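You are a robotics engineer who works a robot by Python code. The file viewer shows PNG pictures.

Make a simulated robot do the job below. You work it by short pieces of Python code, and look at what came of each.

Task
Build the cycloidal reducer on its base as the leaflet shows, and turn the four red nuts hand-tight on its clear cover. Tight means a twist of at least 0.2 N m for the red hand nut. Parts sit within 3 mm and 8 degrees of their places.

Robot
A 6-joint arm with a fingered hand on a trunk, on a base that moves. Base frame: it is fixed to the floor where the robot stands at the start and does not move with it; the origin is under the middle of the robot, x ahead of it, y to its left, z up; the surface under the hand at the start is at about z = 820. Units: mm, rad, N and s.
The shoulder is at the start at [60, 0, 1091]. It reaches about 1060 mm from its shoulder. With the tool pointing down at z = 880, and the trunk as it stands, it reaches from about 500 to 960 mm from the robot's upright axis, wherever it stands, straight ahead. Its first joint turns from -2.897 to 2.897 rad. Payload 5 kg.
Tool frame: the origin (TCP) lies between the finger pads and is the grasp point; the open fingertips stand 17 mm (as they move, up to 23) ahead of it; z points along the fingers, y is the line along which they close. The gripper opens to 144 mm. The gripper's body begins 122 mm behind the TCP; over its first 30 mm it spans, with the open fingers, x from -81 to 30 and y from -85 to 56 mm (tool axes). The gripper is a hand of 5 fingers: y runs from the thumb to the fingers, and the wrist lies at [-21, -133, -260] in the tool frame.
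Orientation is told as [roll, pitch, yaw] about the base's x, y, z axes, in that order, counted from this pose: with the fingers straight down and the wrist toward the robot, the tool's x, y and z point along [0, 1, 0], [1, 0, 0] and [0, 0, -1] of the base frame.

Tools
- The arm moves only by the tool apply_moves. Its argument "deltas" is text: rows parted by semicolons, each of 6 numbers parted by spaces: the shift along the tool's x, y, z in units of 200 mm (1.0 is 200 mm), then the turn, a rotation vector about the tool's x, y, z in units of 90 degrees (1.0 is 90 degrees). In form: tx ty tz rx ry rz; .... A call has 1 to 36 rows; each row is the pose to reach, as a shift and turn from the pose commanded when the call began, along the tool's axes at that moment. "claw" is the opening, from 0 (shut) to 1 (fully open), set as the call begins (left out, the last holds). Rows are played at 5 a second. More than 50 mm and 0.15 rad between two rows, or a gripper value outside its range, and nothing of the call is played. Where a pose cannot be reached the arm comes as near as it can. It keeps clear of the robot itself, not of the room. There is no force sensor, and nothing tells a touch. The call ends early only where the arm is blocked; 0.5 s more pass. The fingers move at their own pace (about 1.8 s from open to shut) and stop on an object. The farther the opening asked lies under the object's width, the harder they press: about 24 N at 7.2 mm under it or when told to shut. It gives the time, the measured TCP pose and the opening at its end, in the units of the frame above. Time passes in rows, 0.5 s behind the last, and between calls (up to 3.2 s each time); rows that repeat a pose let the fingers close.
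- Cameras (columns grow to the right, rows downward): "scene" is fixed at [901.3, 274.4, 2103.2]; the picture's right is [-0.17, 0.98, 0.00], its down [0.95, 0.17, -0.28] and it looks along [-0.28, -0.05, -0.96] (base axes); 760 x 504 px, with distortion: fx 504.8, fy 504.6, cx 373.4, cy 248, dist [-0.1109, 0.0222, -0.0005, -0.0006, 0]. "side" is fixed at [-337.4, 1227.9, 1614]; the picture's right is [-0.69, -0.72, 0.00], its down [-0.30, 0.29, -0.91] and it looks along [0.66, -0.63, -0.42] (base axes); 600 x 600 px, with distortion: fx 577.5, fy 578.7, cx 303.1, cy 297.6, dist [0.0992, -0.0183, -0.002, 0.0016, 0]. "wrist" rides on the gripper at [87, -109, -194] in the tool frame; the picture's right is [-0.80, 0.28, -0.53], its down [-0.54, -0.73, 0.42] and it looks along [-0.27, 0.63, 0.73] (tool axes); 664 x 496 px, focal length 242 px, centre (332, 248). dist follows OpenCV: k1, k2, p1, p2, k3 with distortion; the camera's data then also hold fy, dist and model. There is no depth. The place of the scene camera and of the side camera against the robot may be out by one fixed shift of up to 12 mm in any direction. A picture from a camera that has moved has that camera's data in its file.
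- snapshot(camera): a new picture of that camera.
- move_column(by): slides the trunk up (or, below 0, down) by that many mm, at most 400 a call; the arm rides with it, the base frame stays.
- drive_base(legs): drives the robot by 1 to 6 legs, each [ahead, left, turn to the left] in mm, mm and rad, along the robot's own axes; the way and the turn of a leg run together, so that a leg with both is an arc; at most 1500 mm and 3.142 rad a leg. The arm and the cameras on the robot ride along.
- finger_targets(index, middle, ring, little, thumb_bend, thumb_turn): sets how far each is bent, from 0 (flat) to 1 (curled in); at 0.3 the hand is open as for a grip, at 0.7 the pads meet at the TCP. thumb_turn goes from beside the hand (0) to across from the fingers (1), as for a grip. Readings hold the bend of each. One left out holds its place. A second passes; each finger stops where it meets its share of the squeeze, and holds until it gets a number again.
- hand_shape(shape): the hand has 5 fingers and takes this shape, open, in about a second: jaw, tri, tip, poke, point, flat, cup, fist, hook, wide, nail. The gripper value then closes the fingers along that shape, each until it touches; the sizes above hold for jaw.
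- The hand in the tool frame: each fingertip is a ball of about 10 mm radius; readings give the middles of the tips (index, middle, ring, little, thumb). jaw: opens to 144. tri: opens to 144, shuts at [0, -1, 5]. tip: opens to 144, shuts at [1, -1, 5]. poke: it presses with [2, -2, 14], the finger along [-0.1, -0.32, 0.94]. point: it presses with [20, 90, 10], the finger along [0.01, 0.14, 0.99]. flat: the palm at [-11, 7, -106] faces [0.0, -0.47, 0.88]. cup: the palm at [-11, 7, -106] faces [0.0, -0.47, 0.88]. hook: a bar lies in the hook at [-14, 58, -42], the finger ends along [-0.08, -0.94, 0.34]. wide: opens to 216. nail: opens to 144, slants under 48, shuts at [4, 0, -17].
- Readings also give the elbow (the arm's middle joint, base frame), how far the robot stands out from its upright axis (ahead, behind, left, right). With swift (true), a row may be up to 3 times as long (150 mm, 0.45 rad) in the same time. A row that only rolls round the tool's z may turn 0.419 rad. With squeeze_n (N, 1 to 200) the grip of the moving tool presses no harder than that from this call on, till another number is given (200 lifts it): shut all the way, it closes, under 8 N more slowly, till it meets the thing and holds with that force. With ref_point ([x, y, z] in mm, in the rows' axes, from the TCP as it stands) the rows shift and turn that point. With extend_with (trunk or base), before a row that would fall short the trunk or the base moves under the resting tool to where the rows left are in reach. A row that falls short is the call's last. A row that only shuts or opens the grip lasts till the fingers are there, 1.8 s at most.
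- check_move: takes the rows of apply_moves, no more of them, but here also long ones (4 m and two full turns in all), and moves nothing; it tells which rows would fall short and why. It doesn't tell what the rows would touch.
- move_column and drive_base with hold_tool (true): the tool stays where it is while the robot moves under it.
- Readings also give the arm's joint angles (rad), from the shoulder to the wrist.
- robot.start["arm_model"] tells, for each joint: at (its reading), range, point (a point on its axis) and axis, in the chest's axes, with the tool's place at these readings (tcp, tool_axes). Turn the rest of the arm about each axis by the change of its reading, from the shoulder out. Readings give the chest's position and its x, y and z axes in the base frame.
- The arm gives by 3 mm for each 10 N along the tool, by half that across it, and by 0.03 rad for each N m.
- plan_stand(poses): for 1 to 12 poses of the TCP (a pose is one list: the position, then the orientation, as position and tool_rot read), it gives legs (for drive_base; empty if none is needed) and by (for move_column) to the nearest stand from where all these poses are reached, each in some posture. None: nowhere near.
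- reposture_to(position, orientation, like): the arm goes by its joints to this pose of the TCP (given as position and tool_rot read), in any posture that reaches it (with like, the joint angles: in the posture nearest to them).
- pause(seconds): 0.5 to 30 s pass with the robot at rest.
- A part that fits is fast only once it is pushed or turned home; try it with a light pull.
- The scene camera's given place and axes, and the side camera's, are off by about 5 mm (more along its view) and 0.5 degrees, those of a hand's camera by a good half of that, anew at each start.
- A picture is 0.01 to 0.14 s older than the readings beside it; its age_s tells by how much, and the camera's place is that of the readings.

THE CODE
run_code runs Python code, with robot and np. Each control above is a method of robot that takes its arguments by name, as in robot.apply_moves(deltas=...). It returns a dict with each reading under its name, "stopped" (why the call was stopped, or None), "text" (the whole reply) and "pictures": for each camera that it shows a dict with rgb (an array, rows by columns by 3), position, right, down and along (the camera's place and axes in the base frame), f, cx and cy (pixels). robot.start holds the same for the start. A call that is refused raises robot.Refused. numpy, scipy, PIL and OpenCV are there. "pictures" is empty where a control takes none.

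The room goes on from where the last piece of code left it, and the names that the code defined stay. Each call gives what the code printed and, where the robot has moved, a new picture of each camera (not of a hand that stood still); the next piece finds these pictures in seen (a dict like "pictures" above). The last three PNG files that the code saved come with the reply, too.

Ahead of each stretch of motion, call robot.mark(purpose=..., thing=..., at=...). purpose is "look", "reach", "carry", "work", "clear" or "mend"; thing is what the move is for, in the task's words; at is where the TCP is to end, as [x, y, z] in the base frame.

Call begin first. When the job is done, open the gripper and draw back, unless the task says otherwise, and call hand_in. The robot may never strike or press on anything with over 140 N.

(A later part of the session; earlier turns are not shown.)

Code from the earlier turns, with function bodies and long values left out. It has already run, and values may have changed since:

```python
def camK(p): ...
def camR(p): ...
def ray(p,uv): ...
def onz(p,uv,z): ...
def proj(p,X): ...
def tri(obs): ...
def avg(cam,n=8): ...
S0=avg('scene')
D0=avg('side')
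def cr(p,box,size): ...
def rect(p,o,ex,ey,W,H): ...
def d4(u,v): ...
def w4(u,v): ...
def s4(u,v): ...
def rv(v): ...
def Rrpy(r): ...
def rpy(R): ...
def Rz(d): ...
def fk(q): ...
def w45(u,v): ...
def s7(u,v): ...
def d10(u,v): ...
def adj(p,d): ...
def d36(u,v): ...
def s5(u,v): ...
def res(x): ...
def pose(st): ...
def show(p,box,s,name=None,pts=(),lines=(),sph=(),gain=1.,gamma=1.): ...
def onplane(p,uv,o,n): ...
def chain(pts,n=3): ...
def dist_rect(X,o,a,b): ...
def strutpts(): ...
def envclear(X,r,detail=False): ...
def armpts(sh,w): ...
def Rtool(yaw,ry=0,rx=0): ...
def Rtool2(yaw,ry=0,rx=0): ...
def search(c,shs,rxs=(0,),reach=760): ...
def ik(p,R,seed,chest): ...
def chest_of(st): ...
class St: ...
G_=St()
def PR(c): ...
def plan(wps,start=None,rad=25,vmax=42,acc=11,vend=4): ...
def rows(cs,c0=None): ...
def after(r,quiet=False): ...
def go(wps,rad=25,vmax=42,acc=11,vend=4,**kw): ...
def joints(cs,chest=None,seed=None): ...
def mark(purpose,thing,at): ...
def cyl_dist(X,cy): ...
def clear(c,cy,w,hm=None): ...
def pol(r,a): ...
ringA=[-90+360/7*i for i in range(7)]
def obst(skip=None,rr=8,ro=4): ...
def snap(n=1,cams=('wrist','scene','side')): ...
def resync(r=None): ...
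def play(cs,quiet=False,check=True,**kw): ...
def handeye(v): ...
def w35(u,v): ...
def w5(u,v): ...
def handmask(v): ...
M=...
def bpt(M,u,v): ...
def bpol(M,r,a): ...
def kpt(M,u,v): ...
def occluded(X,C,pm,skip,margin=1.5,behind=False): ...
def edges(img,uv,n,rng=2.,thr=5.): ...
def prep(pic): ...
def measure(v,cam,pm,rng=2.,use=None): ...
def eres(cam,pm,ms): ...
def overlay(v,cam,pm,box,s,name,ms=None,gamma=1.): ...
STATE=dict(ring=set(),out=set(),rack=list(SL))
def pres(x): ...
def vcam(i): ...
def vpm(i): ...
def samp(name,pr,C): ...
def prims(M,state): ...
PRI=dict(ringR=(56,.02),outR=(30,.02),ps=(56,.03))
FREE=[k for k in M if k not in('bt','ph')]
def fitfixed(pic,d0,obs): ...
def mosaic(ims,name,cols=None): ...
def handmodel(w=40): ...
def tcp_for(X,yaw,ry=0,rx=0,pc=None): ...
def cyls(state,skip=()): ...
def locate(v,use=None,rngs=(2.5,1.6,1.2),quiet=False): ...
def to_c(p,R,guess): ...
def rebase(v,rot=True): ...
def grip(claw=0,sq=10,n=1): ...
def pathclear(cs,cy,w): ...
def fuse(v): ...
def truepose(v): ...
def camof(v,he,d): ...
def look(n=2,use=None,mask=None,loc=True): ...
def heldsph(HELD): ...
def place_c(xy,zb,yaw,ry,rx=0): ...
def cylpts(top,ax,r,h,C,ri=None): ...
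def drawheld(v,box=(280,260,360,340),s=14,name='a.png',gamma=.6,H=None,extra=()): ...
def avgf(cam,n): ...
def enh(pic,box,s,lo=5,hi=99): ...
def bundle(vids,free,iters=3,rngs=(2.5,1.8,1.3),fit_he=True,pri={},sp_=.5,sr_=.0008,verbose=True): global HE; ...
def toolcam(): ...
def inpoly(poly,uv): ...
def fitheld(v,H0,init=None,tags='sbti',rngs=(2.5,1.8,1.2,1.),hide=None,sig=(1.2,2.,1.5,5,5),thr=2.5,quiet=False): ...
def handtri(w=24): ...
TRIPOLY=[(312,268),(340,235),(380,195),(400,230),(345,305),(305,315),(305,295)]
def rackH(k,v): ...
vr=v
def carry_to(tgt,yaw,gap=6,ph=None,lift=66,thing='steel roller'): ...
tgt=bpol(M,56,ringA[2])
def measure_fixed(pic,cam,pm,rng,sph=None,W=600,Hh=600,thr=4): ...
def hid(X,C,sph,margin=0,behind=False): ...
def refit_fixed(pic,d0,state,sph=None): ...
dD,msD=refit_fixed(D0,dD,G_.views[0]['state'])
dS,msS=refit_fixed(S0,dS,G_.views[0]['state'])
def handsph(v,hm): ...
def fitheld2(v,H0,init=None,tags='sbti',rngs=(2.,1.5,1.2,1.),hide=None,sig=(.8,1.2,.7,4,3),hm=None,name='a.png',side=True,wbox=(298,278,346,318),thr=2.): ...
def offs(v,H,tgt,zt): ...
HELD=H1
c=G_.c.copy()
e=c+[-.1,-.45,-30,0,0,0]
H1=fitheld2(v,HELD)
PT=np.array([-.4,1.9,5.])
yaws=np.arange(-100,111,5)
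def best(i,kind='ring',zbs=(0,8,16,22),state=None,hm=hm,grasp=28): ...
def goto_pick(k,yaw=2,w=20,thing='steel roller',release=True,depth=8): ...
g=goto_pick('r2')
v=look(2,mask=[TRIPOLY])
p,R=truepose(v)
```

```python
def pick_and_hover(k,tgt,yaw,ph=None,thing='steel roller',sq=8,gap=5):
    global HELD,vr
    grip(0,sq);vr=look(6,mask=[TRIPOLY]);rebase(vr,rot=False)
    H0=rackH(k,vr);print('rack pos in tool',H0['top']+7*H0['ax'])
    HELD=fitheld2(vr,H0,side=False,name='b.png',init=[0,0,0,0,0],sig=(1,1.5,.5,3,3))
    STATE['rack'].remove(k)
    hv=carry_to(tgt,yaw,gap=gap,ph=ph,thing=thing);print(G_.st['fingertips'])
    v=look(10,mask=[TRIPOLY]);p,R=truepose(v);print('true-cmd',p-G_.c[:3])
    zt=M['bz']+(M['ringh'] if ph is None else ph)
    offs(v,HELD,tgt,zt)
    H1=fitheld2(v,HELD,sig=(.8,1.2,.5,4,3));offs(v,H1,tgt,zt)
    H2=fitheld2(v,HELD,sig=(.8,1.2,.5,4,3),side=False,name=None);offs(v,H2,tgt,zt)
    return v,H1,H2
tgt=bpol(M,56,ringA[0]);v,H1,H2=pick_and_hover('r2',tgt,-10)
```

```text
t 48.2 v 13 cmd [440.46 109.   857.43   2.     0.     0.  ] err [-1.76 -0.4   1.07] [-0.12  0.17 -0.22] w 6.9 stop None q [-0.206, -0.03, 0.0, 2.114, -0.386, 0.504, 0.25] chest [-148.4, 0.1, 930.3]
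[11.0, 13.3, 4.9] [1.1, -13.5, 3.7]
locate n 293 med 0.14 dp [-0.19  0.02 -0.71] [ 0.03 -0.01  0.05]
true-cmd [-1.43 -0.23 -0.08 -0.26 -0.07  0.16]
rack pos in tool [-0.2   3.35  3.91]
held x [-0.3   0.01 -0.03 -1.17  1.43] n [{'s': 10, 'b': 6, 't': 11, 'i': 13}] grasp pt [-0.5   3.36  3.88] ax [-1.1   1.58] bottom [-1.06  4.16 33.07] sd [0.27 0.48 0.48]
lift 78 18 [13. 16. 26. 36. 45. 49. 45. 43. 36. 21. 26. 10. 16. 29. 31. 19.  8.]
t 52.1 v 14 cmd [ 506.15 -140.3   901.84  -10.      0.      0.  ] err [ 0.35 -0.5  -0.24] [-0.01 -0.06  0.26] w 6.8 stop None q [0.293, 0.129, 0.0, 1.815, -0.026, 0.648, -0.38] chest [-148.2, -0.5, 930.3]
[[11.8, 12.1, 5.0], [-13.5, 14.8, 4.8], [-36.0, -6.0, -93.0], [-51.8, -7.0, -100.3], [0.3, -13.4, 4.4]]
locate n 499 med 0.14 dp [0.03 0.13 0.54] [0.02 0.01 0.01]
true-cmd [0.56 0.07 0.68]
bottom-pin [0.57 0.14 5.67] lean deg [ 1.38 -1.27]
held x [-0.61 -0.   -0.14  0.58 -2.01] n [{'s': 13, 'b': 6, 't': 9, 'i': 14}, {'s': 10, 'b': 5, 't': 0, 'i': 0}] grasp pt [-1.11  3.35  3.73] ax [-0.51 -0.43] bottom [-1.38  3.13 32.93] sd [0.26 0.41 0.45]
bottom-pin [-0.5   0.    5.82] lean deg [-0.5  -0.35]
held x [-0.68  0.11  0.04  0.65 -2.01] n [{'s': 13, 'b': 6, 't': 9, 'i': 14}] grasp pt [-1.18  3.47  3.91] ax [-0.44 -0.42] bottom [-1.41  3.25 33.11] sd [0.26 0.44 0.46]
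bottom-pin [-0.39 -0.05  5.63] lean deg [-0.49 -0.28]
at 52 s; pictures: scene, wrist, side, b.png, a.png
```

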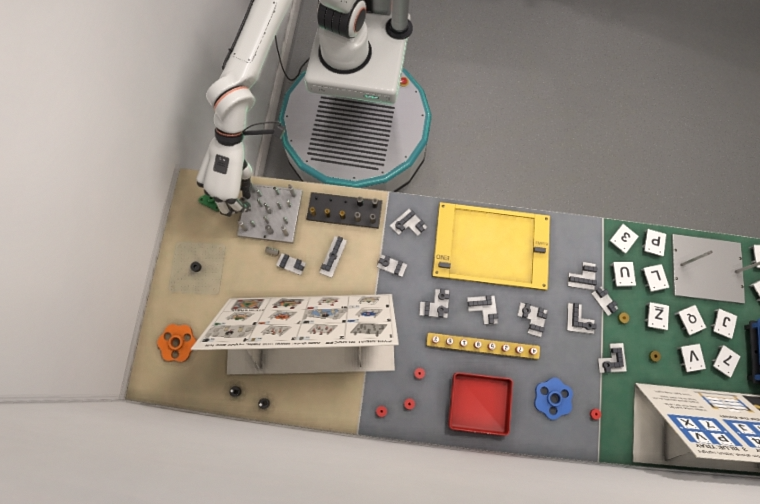

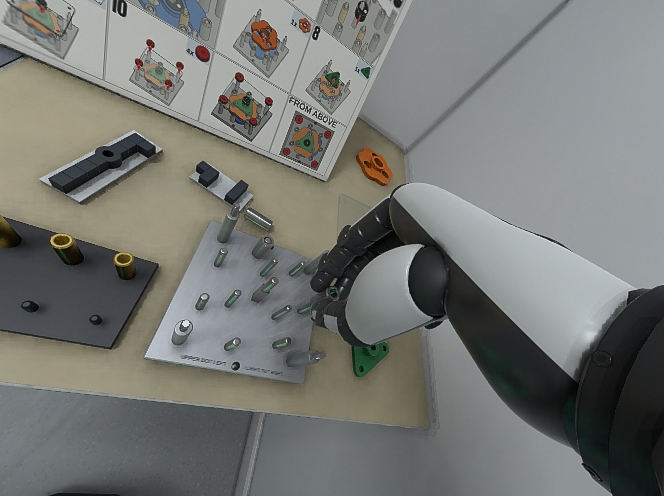

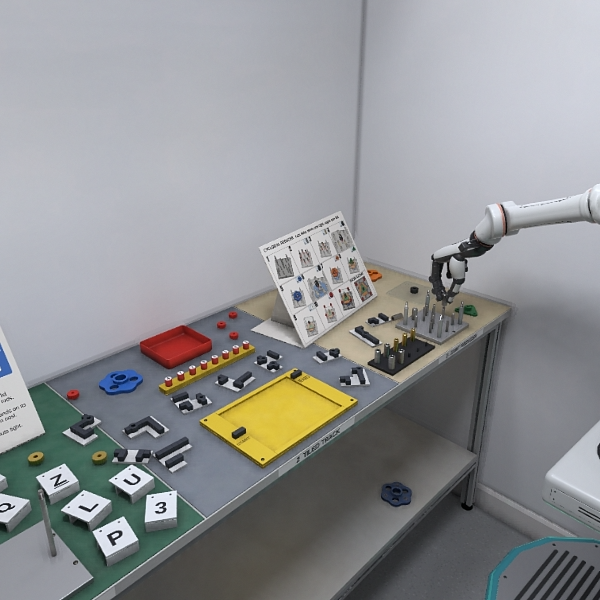

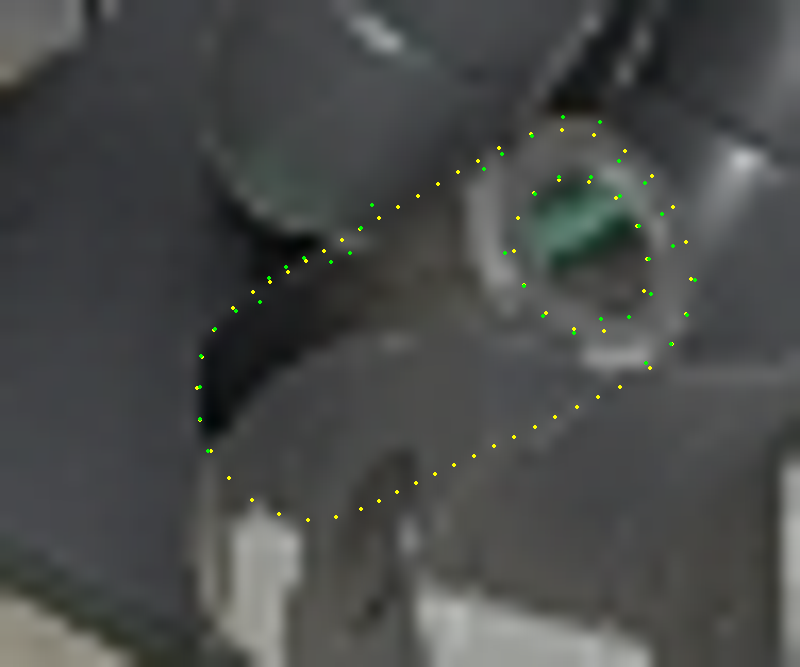

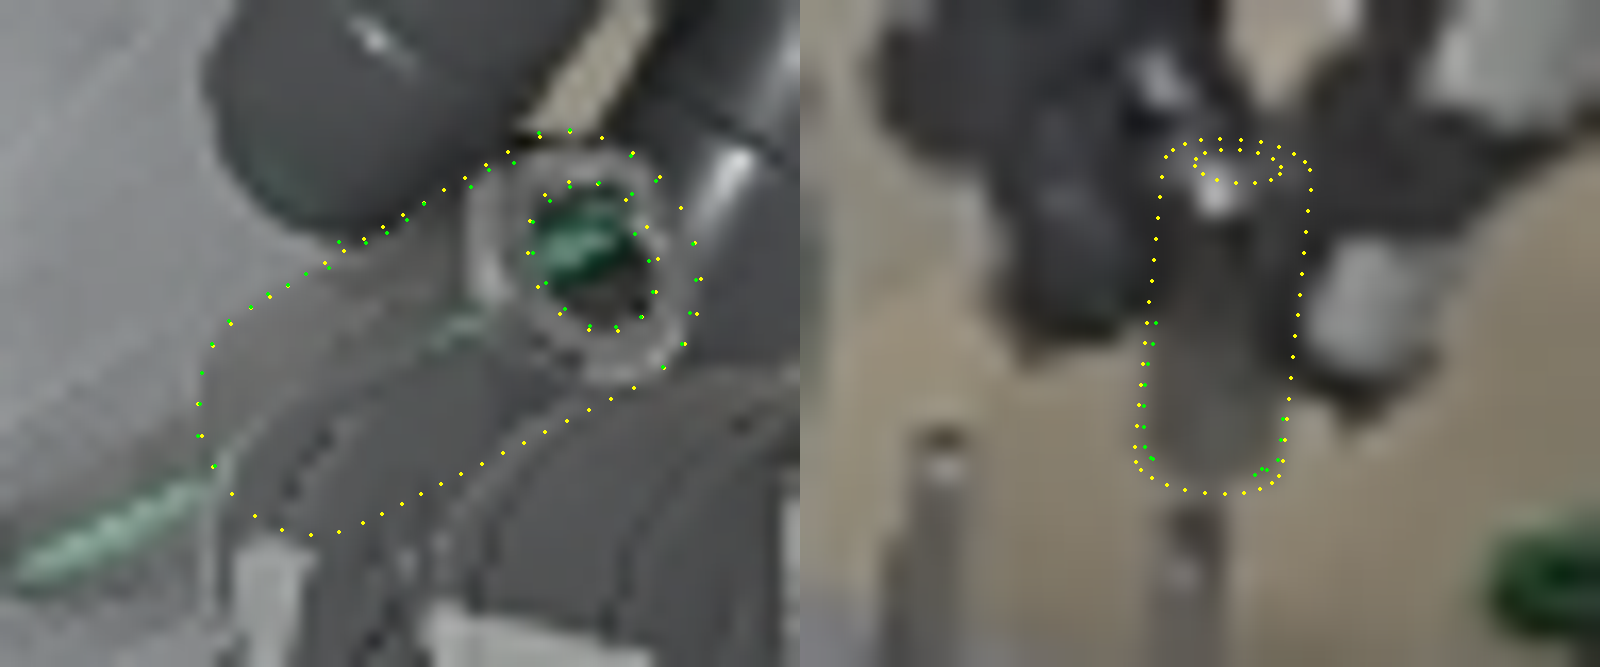

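```python
def engage(v,H,tgt,zt,bias=(0,0),depth=4.2,**kw):
    global HELD
    HELD=H;rebase(v,rot=False);o=offs(v,H,tgt,zt);c=G_.c.copy();c[:2]-=o[:2]+bias;gap=o[2]
    zs=[-gap*.3,-gap*.65,-gap+.7]+list(-gap-np.linspace(.5,depth,4))
    play([c+[0,0,z,0,0,0] for z in zs]);f0=np.array(v['st']['fingertips'])[[0,1,4]];f1=np.array(G_.st['fingertips'])[[0,1,4]]
    v2=look(6,mask=[TRIPOLY]);p,R=truepose(v2);dz=(p-G_.c[:3])[2]
    H1=fitheld2(v2,H,sig=(.8,1.2,2,4,3),side=False,**kw);o=offs(v2,H1,tgt,zt)
    c=toolcam();sh=proj(c,H1['top'])-proj(c,H['top'])
    print('finger change',np.abs(f1-f0).max().round(1),'hand dz',round(dz,2),'top shift px',sh)
    ok=np.linalg.norm(sh)<.9 and dz<1.0 and o[2]<-2.5
    return v2,H1,ok
def slide_home(v,H,tgt,zb=1.5,floor=None):
    rebase(v,rot=False);p,R=truepose(v);floor=M['bz'] if floor is None else floor
    mid=p+R@(H['top']+H['ax']*H['h']*.4);bot=p+R@(HELD['top']+HELD['ax']*H['h'])
    d=np.r_[np.clip(tgt-mid[:2],-1,1)*.6,floor+zb-bot[2]];print('slide',d)
    play(plan([G_.c+np.r_[d,0,0,0]],vmax=8,acc=3,vend=2.5));v2=look(4,mask=[TRIPOLY]);p,R=truepose(v2)
    H1=fitheld2(v2,H,sig=(.8,1.2,2,4,3),side=False);o=offs(v2,H1,tgt,floor);print('true-cmd',p-G_.c[:3]);return v2,H1,o[2]<zb+2
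def letgo(w=20,thing='steel roller'):
    mark('clear',thing,G_.c);r=robot.apply_moves(deltas='0 0 0 0 0 0',claw=w/144);after(r)
def do_insert(v,H,tgt,i,nxt,bias=(0,0),zb=1.5):
    v2,H1,ok=engage(v,H,tgt,M['bz']+M['ringh'],bias)
    if not ok: print('NOT ENGAGED');return v2,H1,False
    v3,H1,ok=slide_home(v2,H1,tgt,zb)
    if not ok: print('NOT HOME');return v3,H1,False
    rebase(v3,rot=False);letgo();STATE['ring'].add(i)
    if nxt:
        g=goto_pick(nxt,release=False,thing='steel roller' if nxt[0]=='r' else 'brass sleeve');v3=look(2,mask=[TRIPOLY]);print('true-g',truepose(v3)[0]-g[:3])
    return v3,H1,True
v,H1,ok=do_insert(v,H1,tgt,0,'r3',bias=(-.15,-.15))
```

```text
true-cmd [0.56 0.07 0.68 0.23 0.08 0.01]
bottom-pin [-0.5   0.    5.82] lean deg [-0.5  -0.35]
t 53.7 v 15 cmd [ 507.36 -140.08  892.5   -10.      0.      0.  ] err [ 0.04 -0.72 -0.5 ] [-0.01 -0.06  0.26] w 6.8 stop None q [0.295, 0.14, 0.0, 1.827, -0.016, 0.621, -0.38] chest [-148.2, -0.5, 930.3]
locate n 484 med 0.12 dp [-0.11 -0.29  0.79] [0.04 0.01 0.03]
held x [-0.27  0.33  0.72  0.1  -1.95] n [{'s': 14, 'b': 5, 't': 9, 'i': 13}] grasp pt [-1.39  3.68  4.45] ax [-0.42 -2.37] bottom [-1.6   2.47 33.62] sd [0.44 0.75 1.05]
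bottom-pin [-0.14 -0.52 -4.13] lean deg [-2.36  0.03]
finger change 0.0 hand dz 0.77 top shift px [-0.   -0.13]
true-cmd [ 0.38 -0.54  0.77  0.21  0.04 -0.05]
slide [ -0.45   0.32 -30.25]
t 55.2 v 16 cmd [ 507.28 -140.29  863.02  -10.      0.      0.  ] err [ 0.02 -0.71 -1.22] [-0.01 -0.06  0.26] w 7.0 stop None q [0.293, 0.168, 0.0, 1.871, 0.026, 0.539, -0.38] chest [-148.2, -0.5, 930.3]
locate n 438 med 0.13 dp [0.11 0.35 0.67] [ 0.07  0.01 -0.02]
held x [-0.55 -0.06  0.66 -0.78  0.87] n [{'s': 13, 'b': 5, 't': 10, 'i': 14}] grasp pt [-1.95  3.59  5.1 ] ax [-1.2 -1.5] bottom [-2.56  2.82 34.28] sd [0.43 0.71 1.03]
bottom-pin [-0.34 -1.24 -0.37] lean deg [-1.68 -0.87]
true-cmd [ 0.1  -0.05 -0.51]
true-cmd [ 0.1  -0.05 -0.51  0.22  0.05  0.  ]
t 56.7 v 17 cmd [ 507.38 -140.34  862.51  -10.      0.      0.  ] err [ 0.42  0.64 -1.71] [-0.01 -0.06  0.26] w 20.3 stop None q [0.295, 0.168, 0.0, 1.873, 0.028, 0.536, -0.382] chest [-148.2, -0.5, 930.3]
L 924 19 [ 3. 10. 19. 22. 28. 19. 16.  9. 21. 43. 42. 42. 42. 41. 35. 21.  7.  4.]
t 61.0 v 17 cmd [438.57 148.95 857.43   2.     0.     0.  ] err [-1.37  2.15 -2.13] [-0.05 -0.12 -0.11] w 20.2 stop None q [-0.304, -0.005, 0.0, 2.093, -0.515, 0.525, 0.433] chest [-148.4, 0.2, 930.3]
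locate n 202 med 0.14 dp [ 0.14 -0.56 -0.16] [ 0.02 -0.01  0.01]
true-g [-0.79  0.77 -2.05]
at 61 s; pictures: scene, wrist, side, a.png
```

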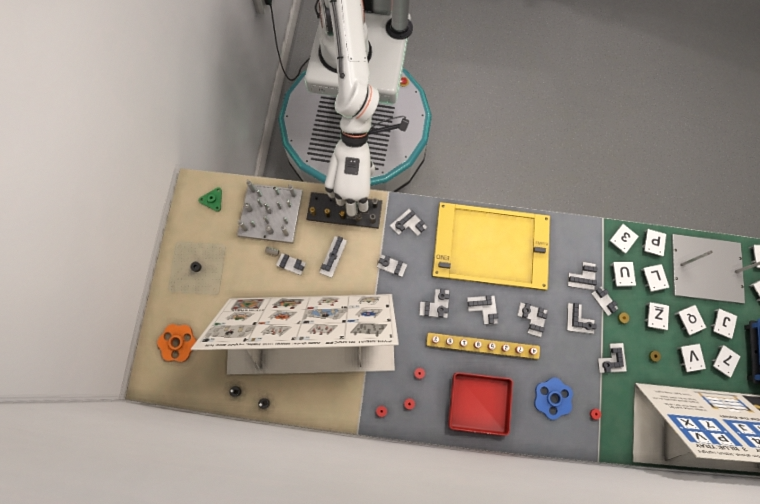

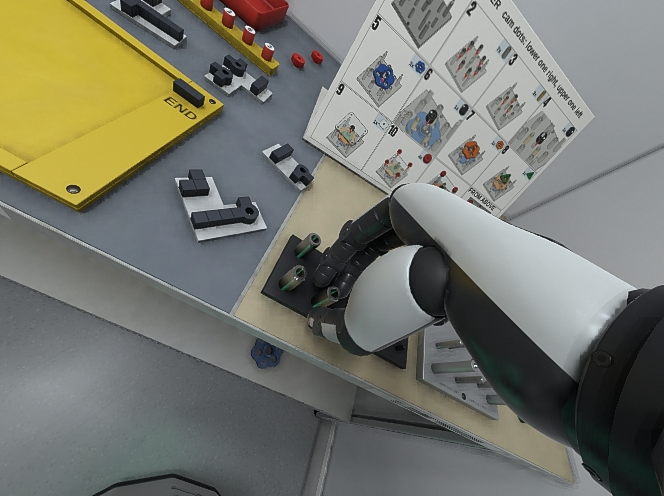

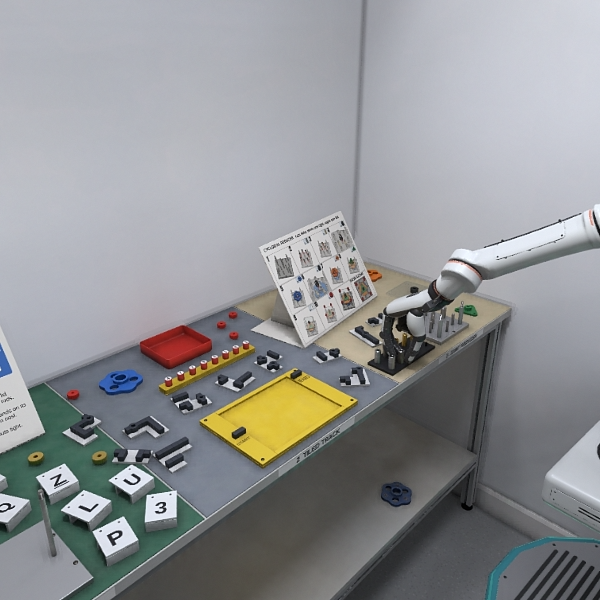

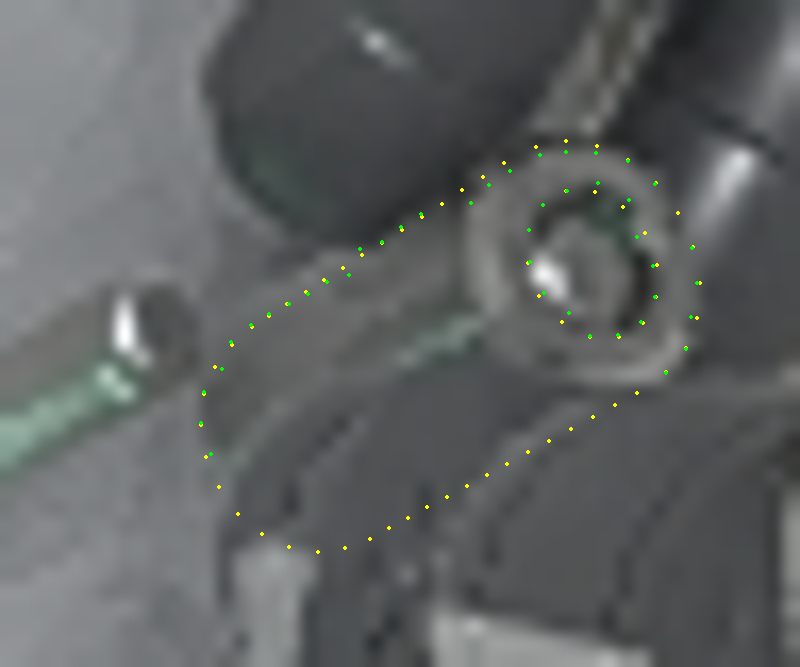

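```python
tgt=bpol(M,56,ringA[1]);v,H1,H2=pick_and_hover('r3',tgt,47)
overlay(v,vcam(-1),vpm(-1),(160,180,400,420),5,'c.png',v['ms'],gamma=.8)
```

```text
t 62.1 v 18 cmd [438.57 148.95 857.43   2.     0.     0.  ] err [-0.87  0.75 -1.83] [-0.05 -0.12 -0.11] w 8.2 stop None q [-0.304, -0.007, 0.0, 2.093, -0.515, 0.525, 0.431] chest [-148.4, 0.2, 930.3]
[11.9, 14.4, 5.2] [-0.1, -13.8, 4.1]
locate n 208 med 0.15 dp [-0.08  0.02 -0.23] [ 0.01 -0.   -0.  ]
true-cmd [-0.71  0.79 -1.52 -0.13 -0.04 -0.14]
rack pos in tool [-1.21  2.58  2.49]
held x [ 0.12  0.87  0.05 -0.86  0.67] n [{'s': 14, 'b': 5, 't': 9, 'i': 12}] grasp pt [-1.09  3.45  2.54] ax [-0.82  0.53] bottom [-1.51  3.72 31.74] sd [0.28 0.49 0.48]
lift 66 17 [11. 15. 27. 33. 37. 32. 32. 26. 26. 32. 22. 16. 18. 23. 15.  9.]
t 66.0 v 19 cmd [ 549.12 -120.54  900.51   47.      0.      0.  ] err [ 1.68 -1.16  1.99] [-0.12 -0.04 -0.13] w 6.9 stop None q [0.393, 0.489, 0.0, 1.326, 0.274, 1.367, -1.817] chest [-148.4, -0.9, 931.3]
[[12.6, 12.8, 4.2], [-11.8, 15.7, 6.0], [-35.1, -7.3, -93.4], [-52.0, -8.4, -100.2], [1.0, -12.3, 4.1]]
locate n 655 med 0.17 dp [-0.51  0.69 -0.02] [ 0.02  0.02 -0.03]
true-cmd [ 0.8  -0.34  2.21]
bottom-pin [ 0.82 -0.38  7.21] lean deg [ 0.98 -0.22]
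held x [ 0.42  0.54  0.26  1.13 -2.74] n [{'s': 15, 'b': 6, 't': 11, 'i': 14}, {'s': 4, 'b': 0, 't': 0, 'i': 0}] grasp pt [-0.67  3.99  2.8 ] ax [ 0.31 -2.2 ] bottom [-0.52  2.87 31.98] sd [0.26 0.41 0.42]
bottom-pin [-0.49 -0.32  6.97] lean deg [-1.71 -1.43]
held x [ 0.56  0.4   0.16  2.04 -4.97] n [{'s': 16, 'b': 6, 't': 11, 'i': 14}] grasp pt [-0.53  3.85  2.7 ] ax [ 1.21 -4.42] bottom [ 0.09  1.6  31.81] sd [0.34 0.53 0.45]
bottom-pin [-1.8  -0.83  7.14] lean deg [-3.89 -2.43]
at 66 s; pictures: scene, wrist, side, b.png, a.png, c.png
```

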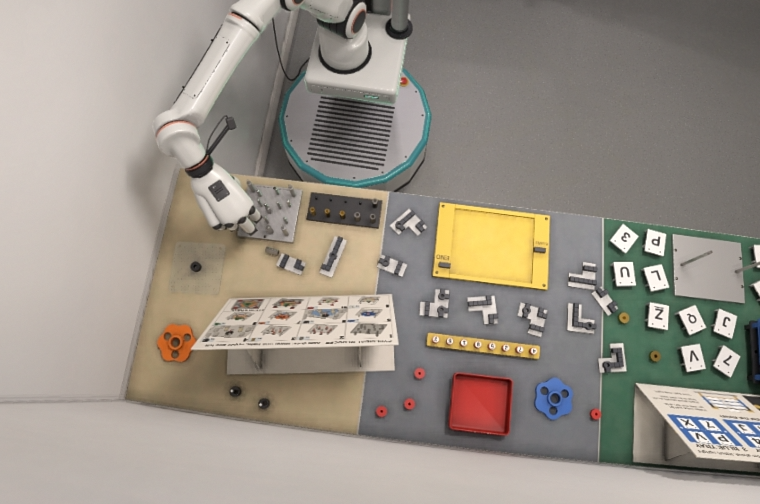

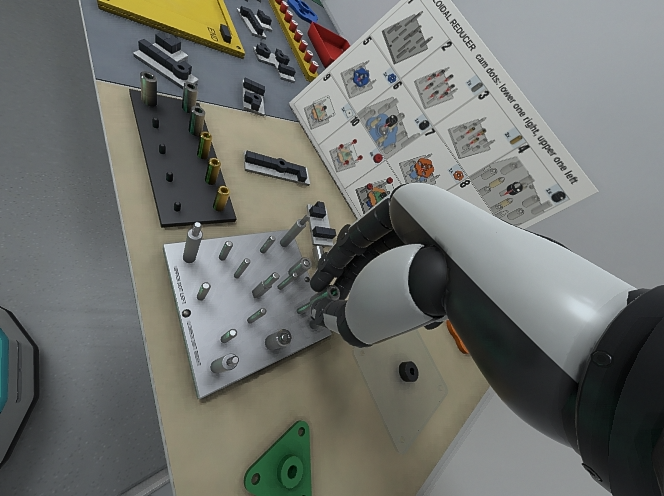

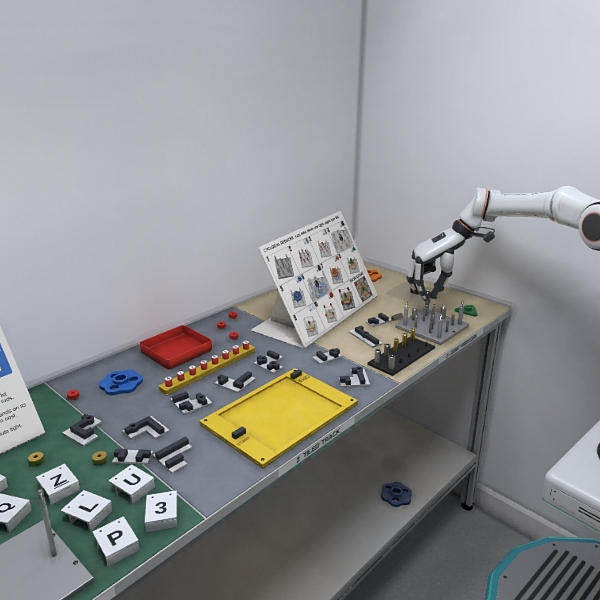

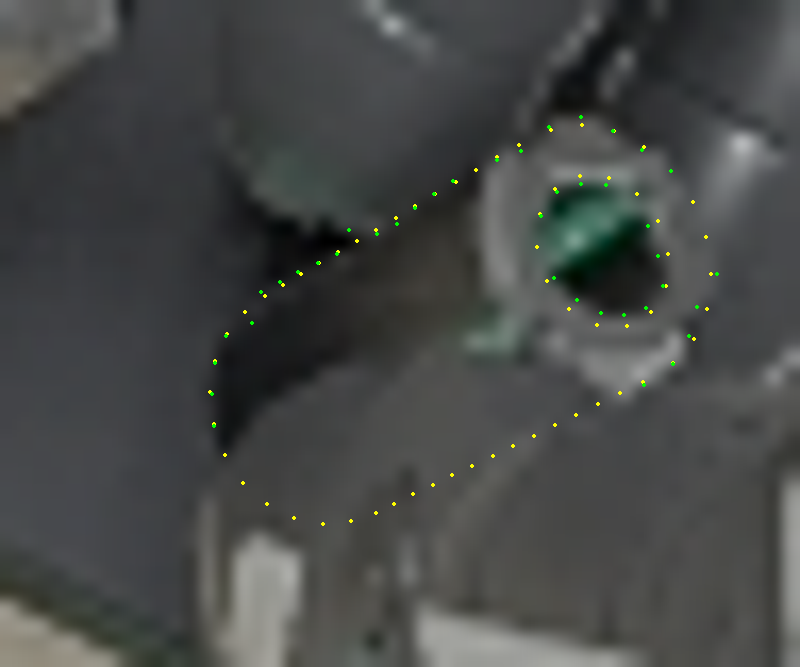

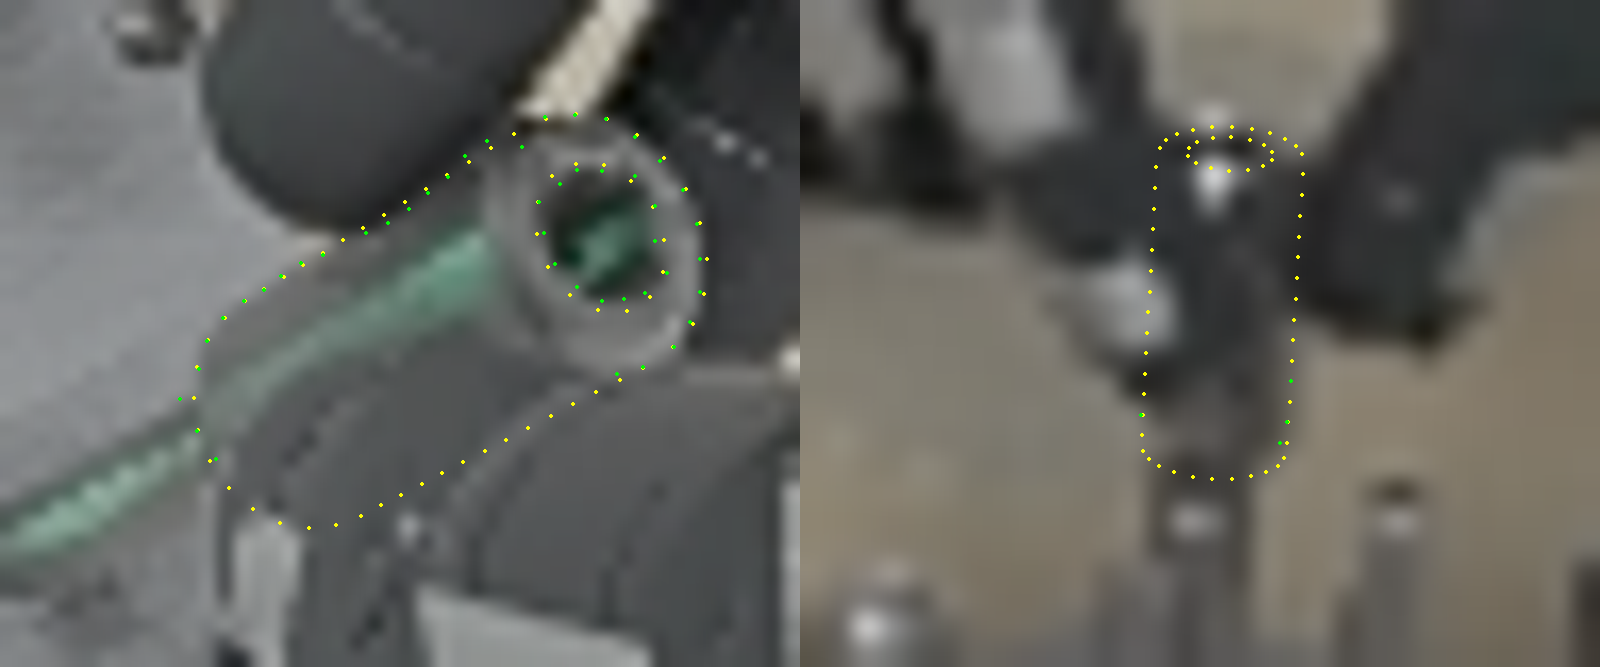

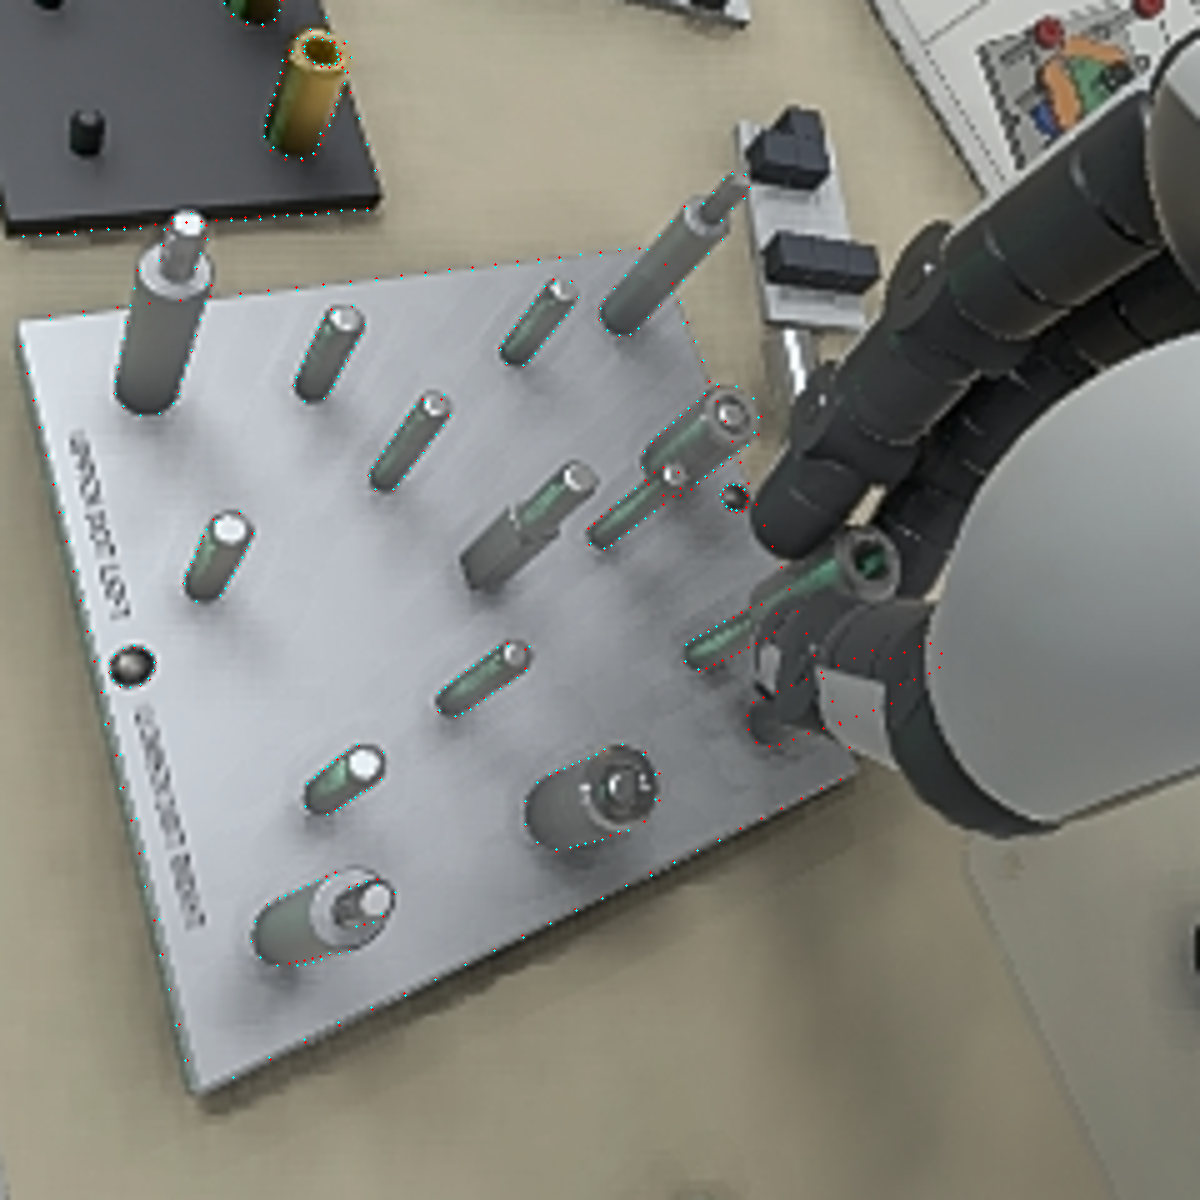

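```python
print(len(G_.views),[ (u['i'],u['c'][3].round()) for u in G_.views if 'i' in u])
FREE2=[k for k in FREE if k[:2] not in('r0','r1')]
PRI['kz']=(824.,1.5)
vs=[0,1,2,5,8,10,15,len(G_.views)-1]
old=dict(M);MS=bundle(vs,FREE,iters=2,rngs=(1.5,1.3),pri=PRI)
for u in G_.views[-3:-1]: locate(u,rngs=(1.5,1.2))
dD,msD=refit_fixed(D0,dD,G_.views[0]['state']);dS,msS=refit_fixed(S0,dS,G_.views[0]['state'])
tgt=bpol(M,56,ringA[1]);zt=M['bz']+M['ringh']
H0=rackH('r3',vr);Hr=fitheld2(vr,H0,side=False,name=None,sig=(1,1.5,.5,3,3))
for tags,sd_ in(('sbti',True),('sbti',False),('sbt',True),('sbt',False)):
    H=fitheld2(v,Hr,tags=tags,sig=(.8,1.2,.5,3,3),side=sd_,name='a.png' if tags=='sbt' and sd_ else None);offs(v,H,tgt,zt)
enh(v['w'],(295,280,345,320),26,10,90).save('b.png')
```

```text
21 [(3, np.float64(-42.0)), (4, np.float64(-42.0)), (5, np.float64(-17.0)), (6, np.float64(-17.0)), (7, np.float64(2.0)), (8, np.float64(2.0)), (9, np.float64(2.0)), (10, np.float64(-22.0)), (11, np.float64(-22.0)), (12, np.float64(-22.0)), (13, np.float64(2.0)), (14, np.float64(2.0)), (15, np.float64(-10.0)), (16, np.float64(-10.0)), (17, np.float64(-10.0)), (18, np.float64(2.0)), (19, np.float64(2.0)), (20, np.float64(47.0))]
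med px [0.12, 0.13, 0.15, 0.18, 0.13, 0.18, 0.12, 0.16]
bx=508.23(0.46) by=-86.03(0.46) ba=2.69(0.09) bz=828.17(0.90) bh=75.51(0.05) ringR=56.00(0.02) ringr=3.87(0.03) ringh=35.24(0.28) outR=30.00(0.02) outr=3.39(0.04) outh=41.96(0.53) ps=56.01(0.02) pr=5.85(0.03) sr=2.90(0.05) sh=70.37(0.28) scr=69.94(0.09) scrr=3.85(0.06) kx=465.88(0.53) ky=110.04(0.49) ka=2.75(0.10) kz=823.70(0.90) khx=39.97(0.05) khy=97.99(0.10) rr=7.82(0.03) rh=35.94(0.14) ri=4.49(0.03) br=6.32(0.03) bhh=35.95(0.15) bi=3.99(0.03) r0x=447.88(0.50) r0y=29.24(0.50) r1x=445.89(0.51) r1y=69.19(0.49) r2x=444.02(0.53) r2y=109.14(0.50) r3x=442.14(0.57) r3y=149.08(0.51) r4x=440.27(0.60) r4y=189.17(0.52) r5x=486.19(0.57) r5y=151.17(0.49) r6x=484.38(0.61) r6y=191.21(0.50) b0x=491.75(0.48) b0y=31.35(0.47) b1x=489.98(0.50) b1y=71.13(0.47) b2x=488.03(0.53) b2y=111.14(0.47) kt=5.17(0.10)
HE [ 1.74 -4.36 -2.41] [0.2  0.13 0.19] [-0.02 -0.02] sd [0.57 0.51 0.93] [0.05 0.04 0.09]
0 [ 0.02  0.2  -0.72] [-0.01 -0.   -0.02]
1 [-0.03 -0.03 -0.48] [-0.03 -0.   -0.02]
2 [-0.05  0.23  0.58] [ 0.    0.   -0.02]
5 [0.38 0.07 0.46] [0.03 0.   0.04]
8 [-0.6  -0.14 -0.34] [-0.01 -0.    0.02]
10 [ 0.16 -0.33 -0.22] [-0.    0.    0.03]
15 [0.08 0.04 0.63] [0.02 0.   0.01]
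20 [ 0.04 -0.05  0.11] [ 0.01  0.01 -0.05]
locate n 205 med 0.17 dp [ 0.81 -0.62  0.09] [-0.01 -0.01  0.03]
locate n 209 med 0.17 dp [ 0.59 -0.02  0.04] [-0.02 -0.01  0.  ]
fixed n 481 0.13 [16.29 -4.4  -6.55] [ 0.15  0.07 -0.15]
fixed n 686 0.2 [14.49  4.86 -7.55] [-0.36 -0.4  -0.01]
held x [-0.03  0.65  0.06 -0.93  0.65] n [{'s': 14, 'b': 5, 't': 9, 'i': 12}] grasp pt [-0.76  4.23  3.34] ax [-0.85  0.51] bottom [-1.2   4.49 32.54] sd [0.28 0.49 0.48]
held x [ 0.46  0.55  0.27  1.33 -3.42] n [{'s': 15, 'b': 6, 't': 11, 'i': 14}, {'s': 4, 'b': 1, 't': 0, 'i': 0}] grasp pt [-0.3   4.78  3.61] ax [ 0.47 -2.91] bottom [-0.06  3.3  32.77] sd [0.27 0.43 0.42]
bottom-pin [-0.82 -0.44  6.67] lean deg [-2.3  -1.85]
held x [ 0.56  0.39  0.16  1.97 -4.85] n [{'s': 16, 'b': 6, 't': 11, 'i': 14}] grasp pt [-0.2   4.63  3.5 ] ax [ 1.11 -4.33] bottom [ 0.36  2.42 32.61] sd [0.34 0.53 0.45]
bottom-pin [-1.73 -0.79  6.83] lean deg [-3.74 -2.45]
held x [ 0.67  0.27  0.16  0.71 -2.34] n [{'s': 15, 'b': 6, 't': 11, 'i': 0}, {'s': 4, 'b': 1, 't': 0, 'i': 0}] grasp pt [-0.09  4.51  3.51] ax [-0.15 -1.84] bottom [-0.16  3.57 32.7 ] sd [0.27 0.45 0.42]
bottom-pin [-0.56 -0.32  6.75] lean deg [-1.11 -1.49]
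held x [ 0.71  0.21  0.09  0.75 -2.54] n [{'s': 14, 'b': 6, 't': 11, 'i': 0}] grasp pt [-0.05  4.44  3.44] ax [-0.1  -2.04] bottom [-0.11  3.4  32.62] sd [0.29 0.5  0.46]
bottom-pin [-0.72 -0.4   6.82] lean deg [-1.28 -1.61]
at 66 s; pictures: a.png, b.png
```

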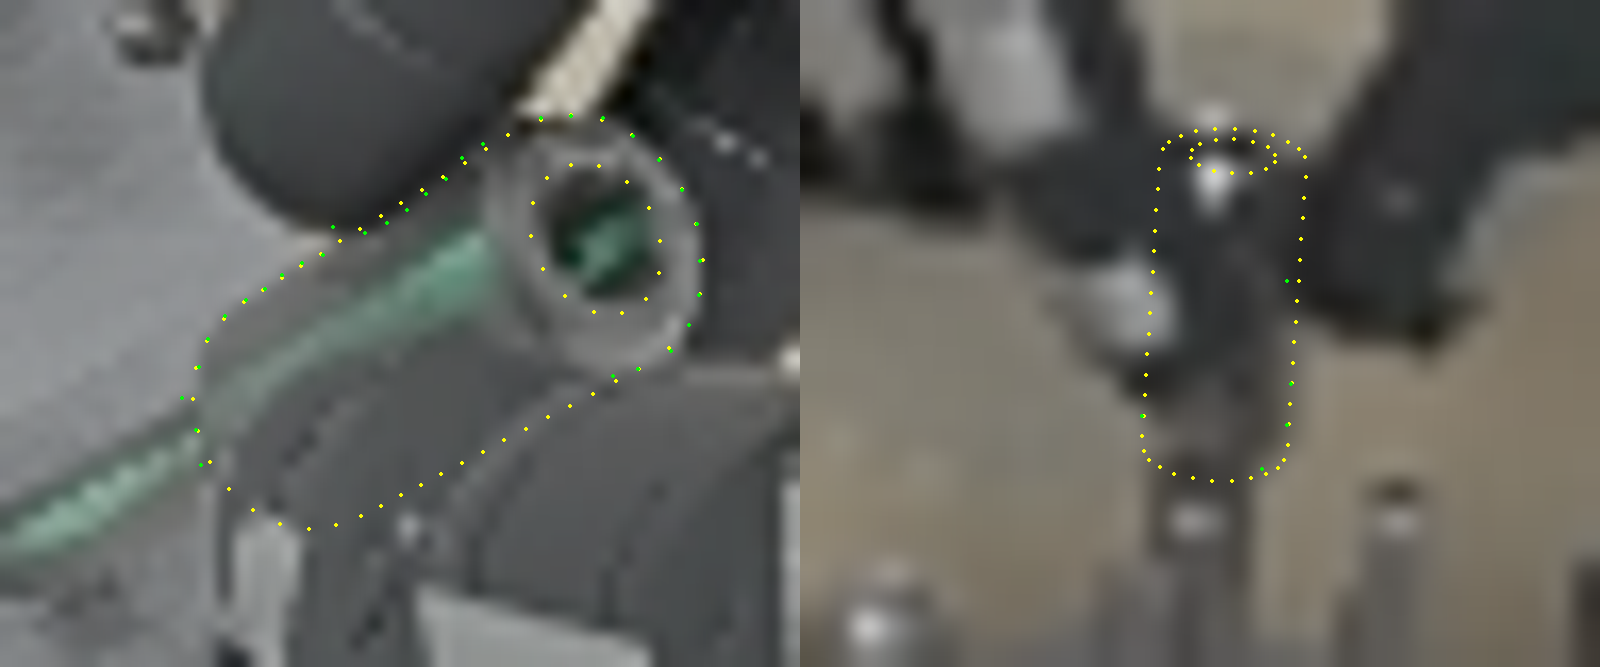

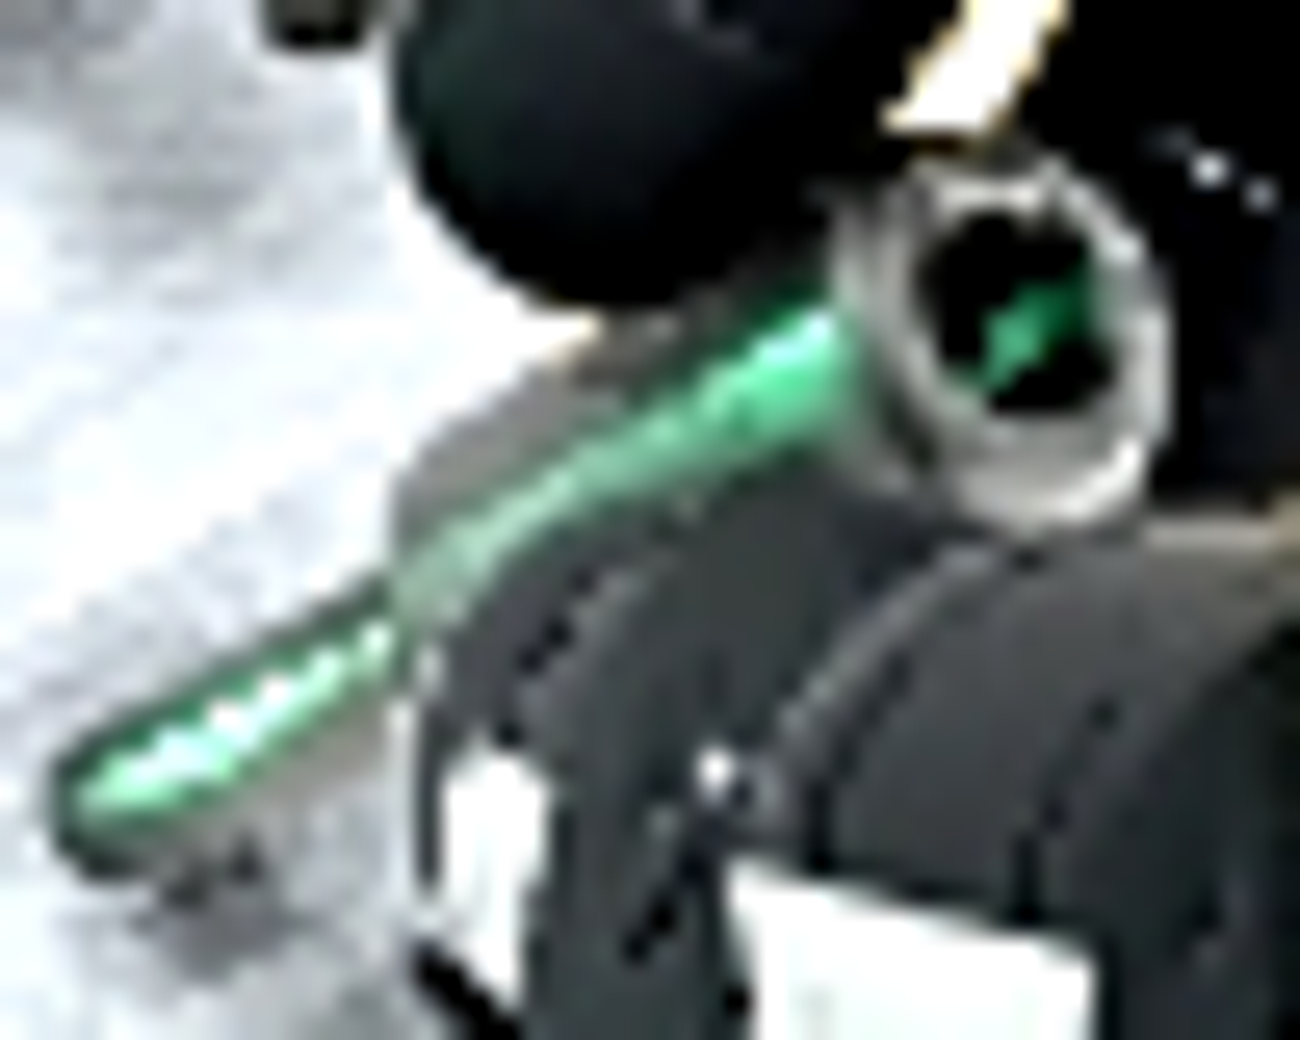

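```python
PT=np.array([0,2.8,5.5])
H1=fitheld2(v,Hr,sig=(.8,1.2,.5,3,3),name=None)
v,H1,ok=do_insert(v,H1,tgt,1,'r4',bias=(.1,.05),zb=2)
```

```text
held x [ 0.46  0.55  0.27  1.33 -3.42] n [{'s': 15, 'b': 6, 't': 11, 'i': 14}, {'s': 4, 'b': 1, 't': 0, 'i': 0}] grasp pt [-0.3   4.78  3.61] ax [ 0.47 -2.91] bottom [-0.06  3.3  32.77] sd [0.27 0.43 0.42]
true-cmd [ 1.35 -1.08  2.34 -0.21 -0.06  0.02]
bottom-pin [-0.82 -0.44  6.67] lean deg [-2.3  -1.85]
t 67.8 v 20 cmd [ 551.18 -121.23  891.98   47.      0.      0.  ] err [-0.18  0.43 -1.18] [-0.12 -0.04 -0.13] w 5.6 stop None q [0.393, 0.496, 0.0, 1.346, 0.29, 1.34, -1.824] chest [-148.3, -0.8, 931.3]
locate n 631 med 0.15 dp [0.48 0.18 0.14] [ 0.    0.02 -0.04]
held x [-0.46 -0.04  0.68 -0.12  0.41] n [{'s': 12, 'b': 6, 't': 11, 'i': 14}] grasp pt [-0.76  4.7   4.3 ] ax [ 0.35 -2.5 ] bottom [-0.58  3.43 33.47] sd [0.41 0.64 1.  ]
bottom-pin [ 0.13 -0.09 -5.72] lean deg [-1.95 -1.64]
finger change 1.7 hand dz -0.82 top shift px [-0.05  0.53]
true-cmd [-0.23  0.23 -0.82 -0.26 -0.06  0.04]
slide [ -0.52  -0.32 -28.22]
t 69.3 v 21 cmd [ 550.43 -121.32  862.94   47.      0.      0.  ] err [-0.13  0.72  0.16] [-0.12 -0.04 -0.13] w 5.6 stop None q [0.393, 0.513, 0.0, 1.388, 0.33, 1.283, -1.848] chest [-148.3, -0.8, 931.3]
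locate n 597 med 0.16 dp [ 0.48 -0.41 -0.36] [ 0.01  0.02 -0.05]
held x [ 0.03 -0.01  0.21 -0.18  3.24] n [{'s': 12, 'b': 5, 't': 11, 'i': 12}] grasp pt [-0.73  4.69  4.5 ] ax [0.17 0.74] bottom [-0.64  5.07 33.7 ] sd [0.4  0.61 1.01]
bottom-pin [1.1  0.15 0.91] lean deg [0.42 0.6 ]
true-cmd [ 0.31 -0.6  -0.16]
true-cmd [ 0.31 -0.6  -0.16 -0.27 -0.06  0.01]
t 70.8 v 22 cmd [ 550.74 -121.91  862.78   47.      0.      0.  ] err [-0.84  0.71  0.12] [-0.12 -0.04 -0.13] w 18.7 stop None q [0.393, 0.511, 0.0, 1.389, 0.33, 1.281, -1.847] chest [-148.3, -0.9, 931.3]
L 915 20 [ 2.  9. 12. 18. 27. 12. 14. 16. 37. 40. 40. 40. 40. 41. 41. 34. 20.  6.  3.]
t 75.5 v 22 cmd [437.47 189.07 857.4    2.     0.     0.  ] err [-1.57  2.63 -0.2 ] [-0.11 -0.23  0.06] w 19.3 stop None q [-0.396, 0.026, 0.0, 2.056, -0.621, 0.567, 0.572] chest [-149.3, 0.3, 930.7]
locate n 127 med 0.14 dp [ 0.7  -1.25  0.33] [ 0.01 -0.01  0.02]
true-g [-0.42  1.1  -0.5 ]
at 75 s; pictures: scene, wrist, side, a.png
```

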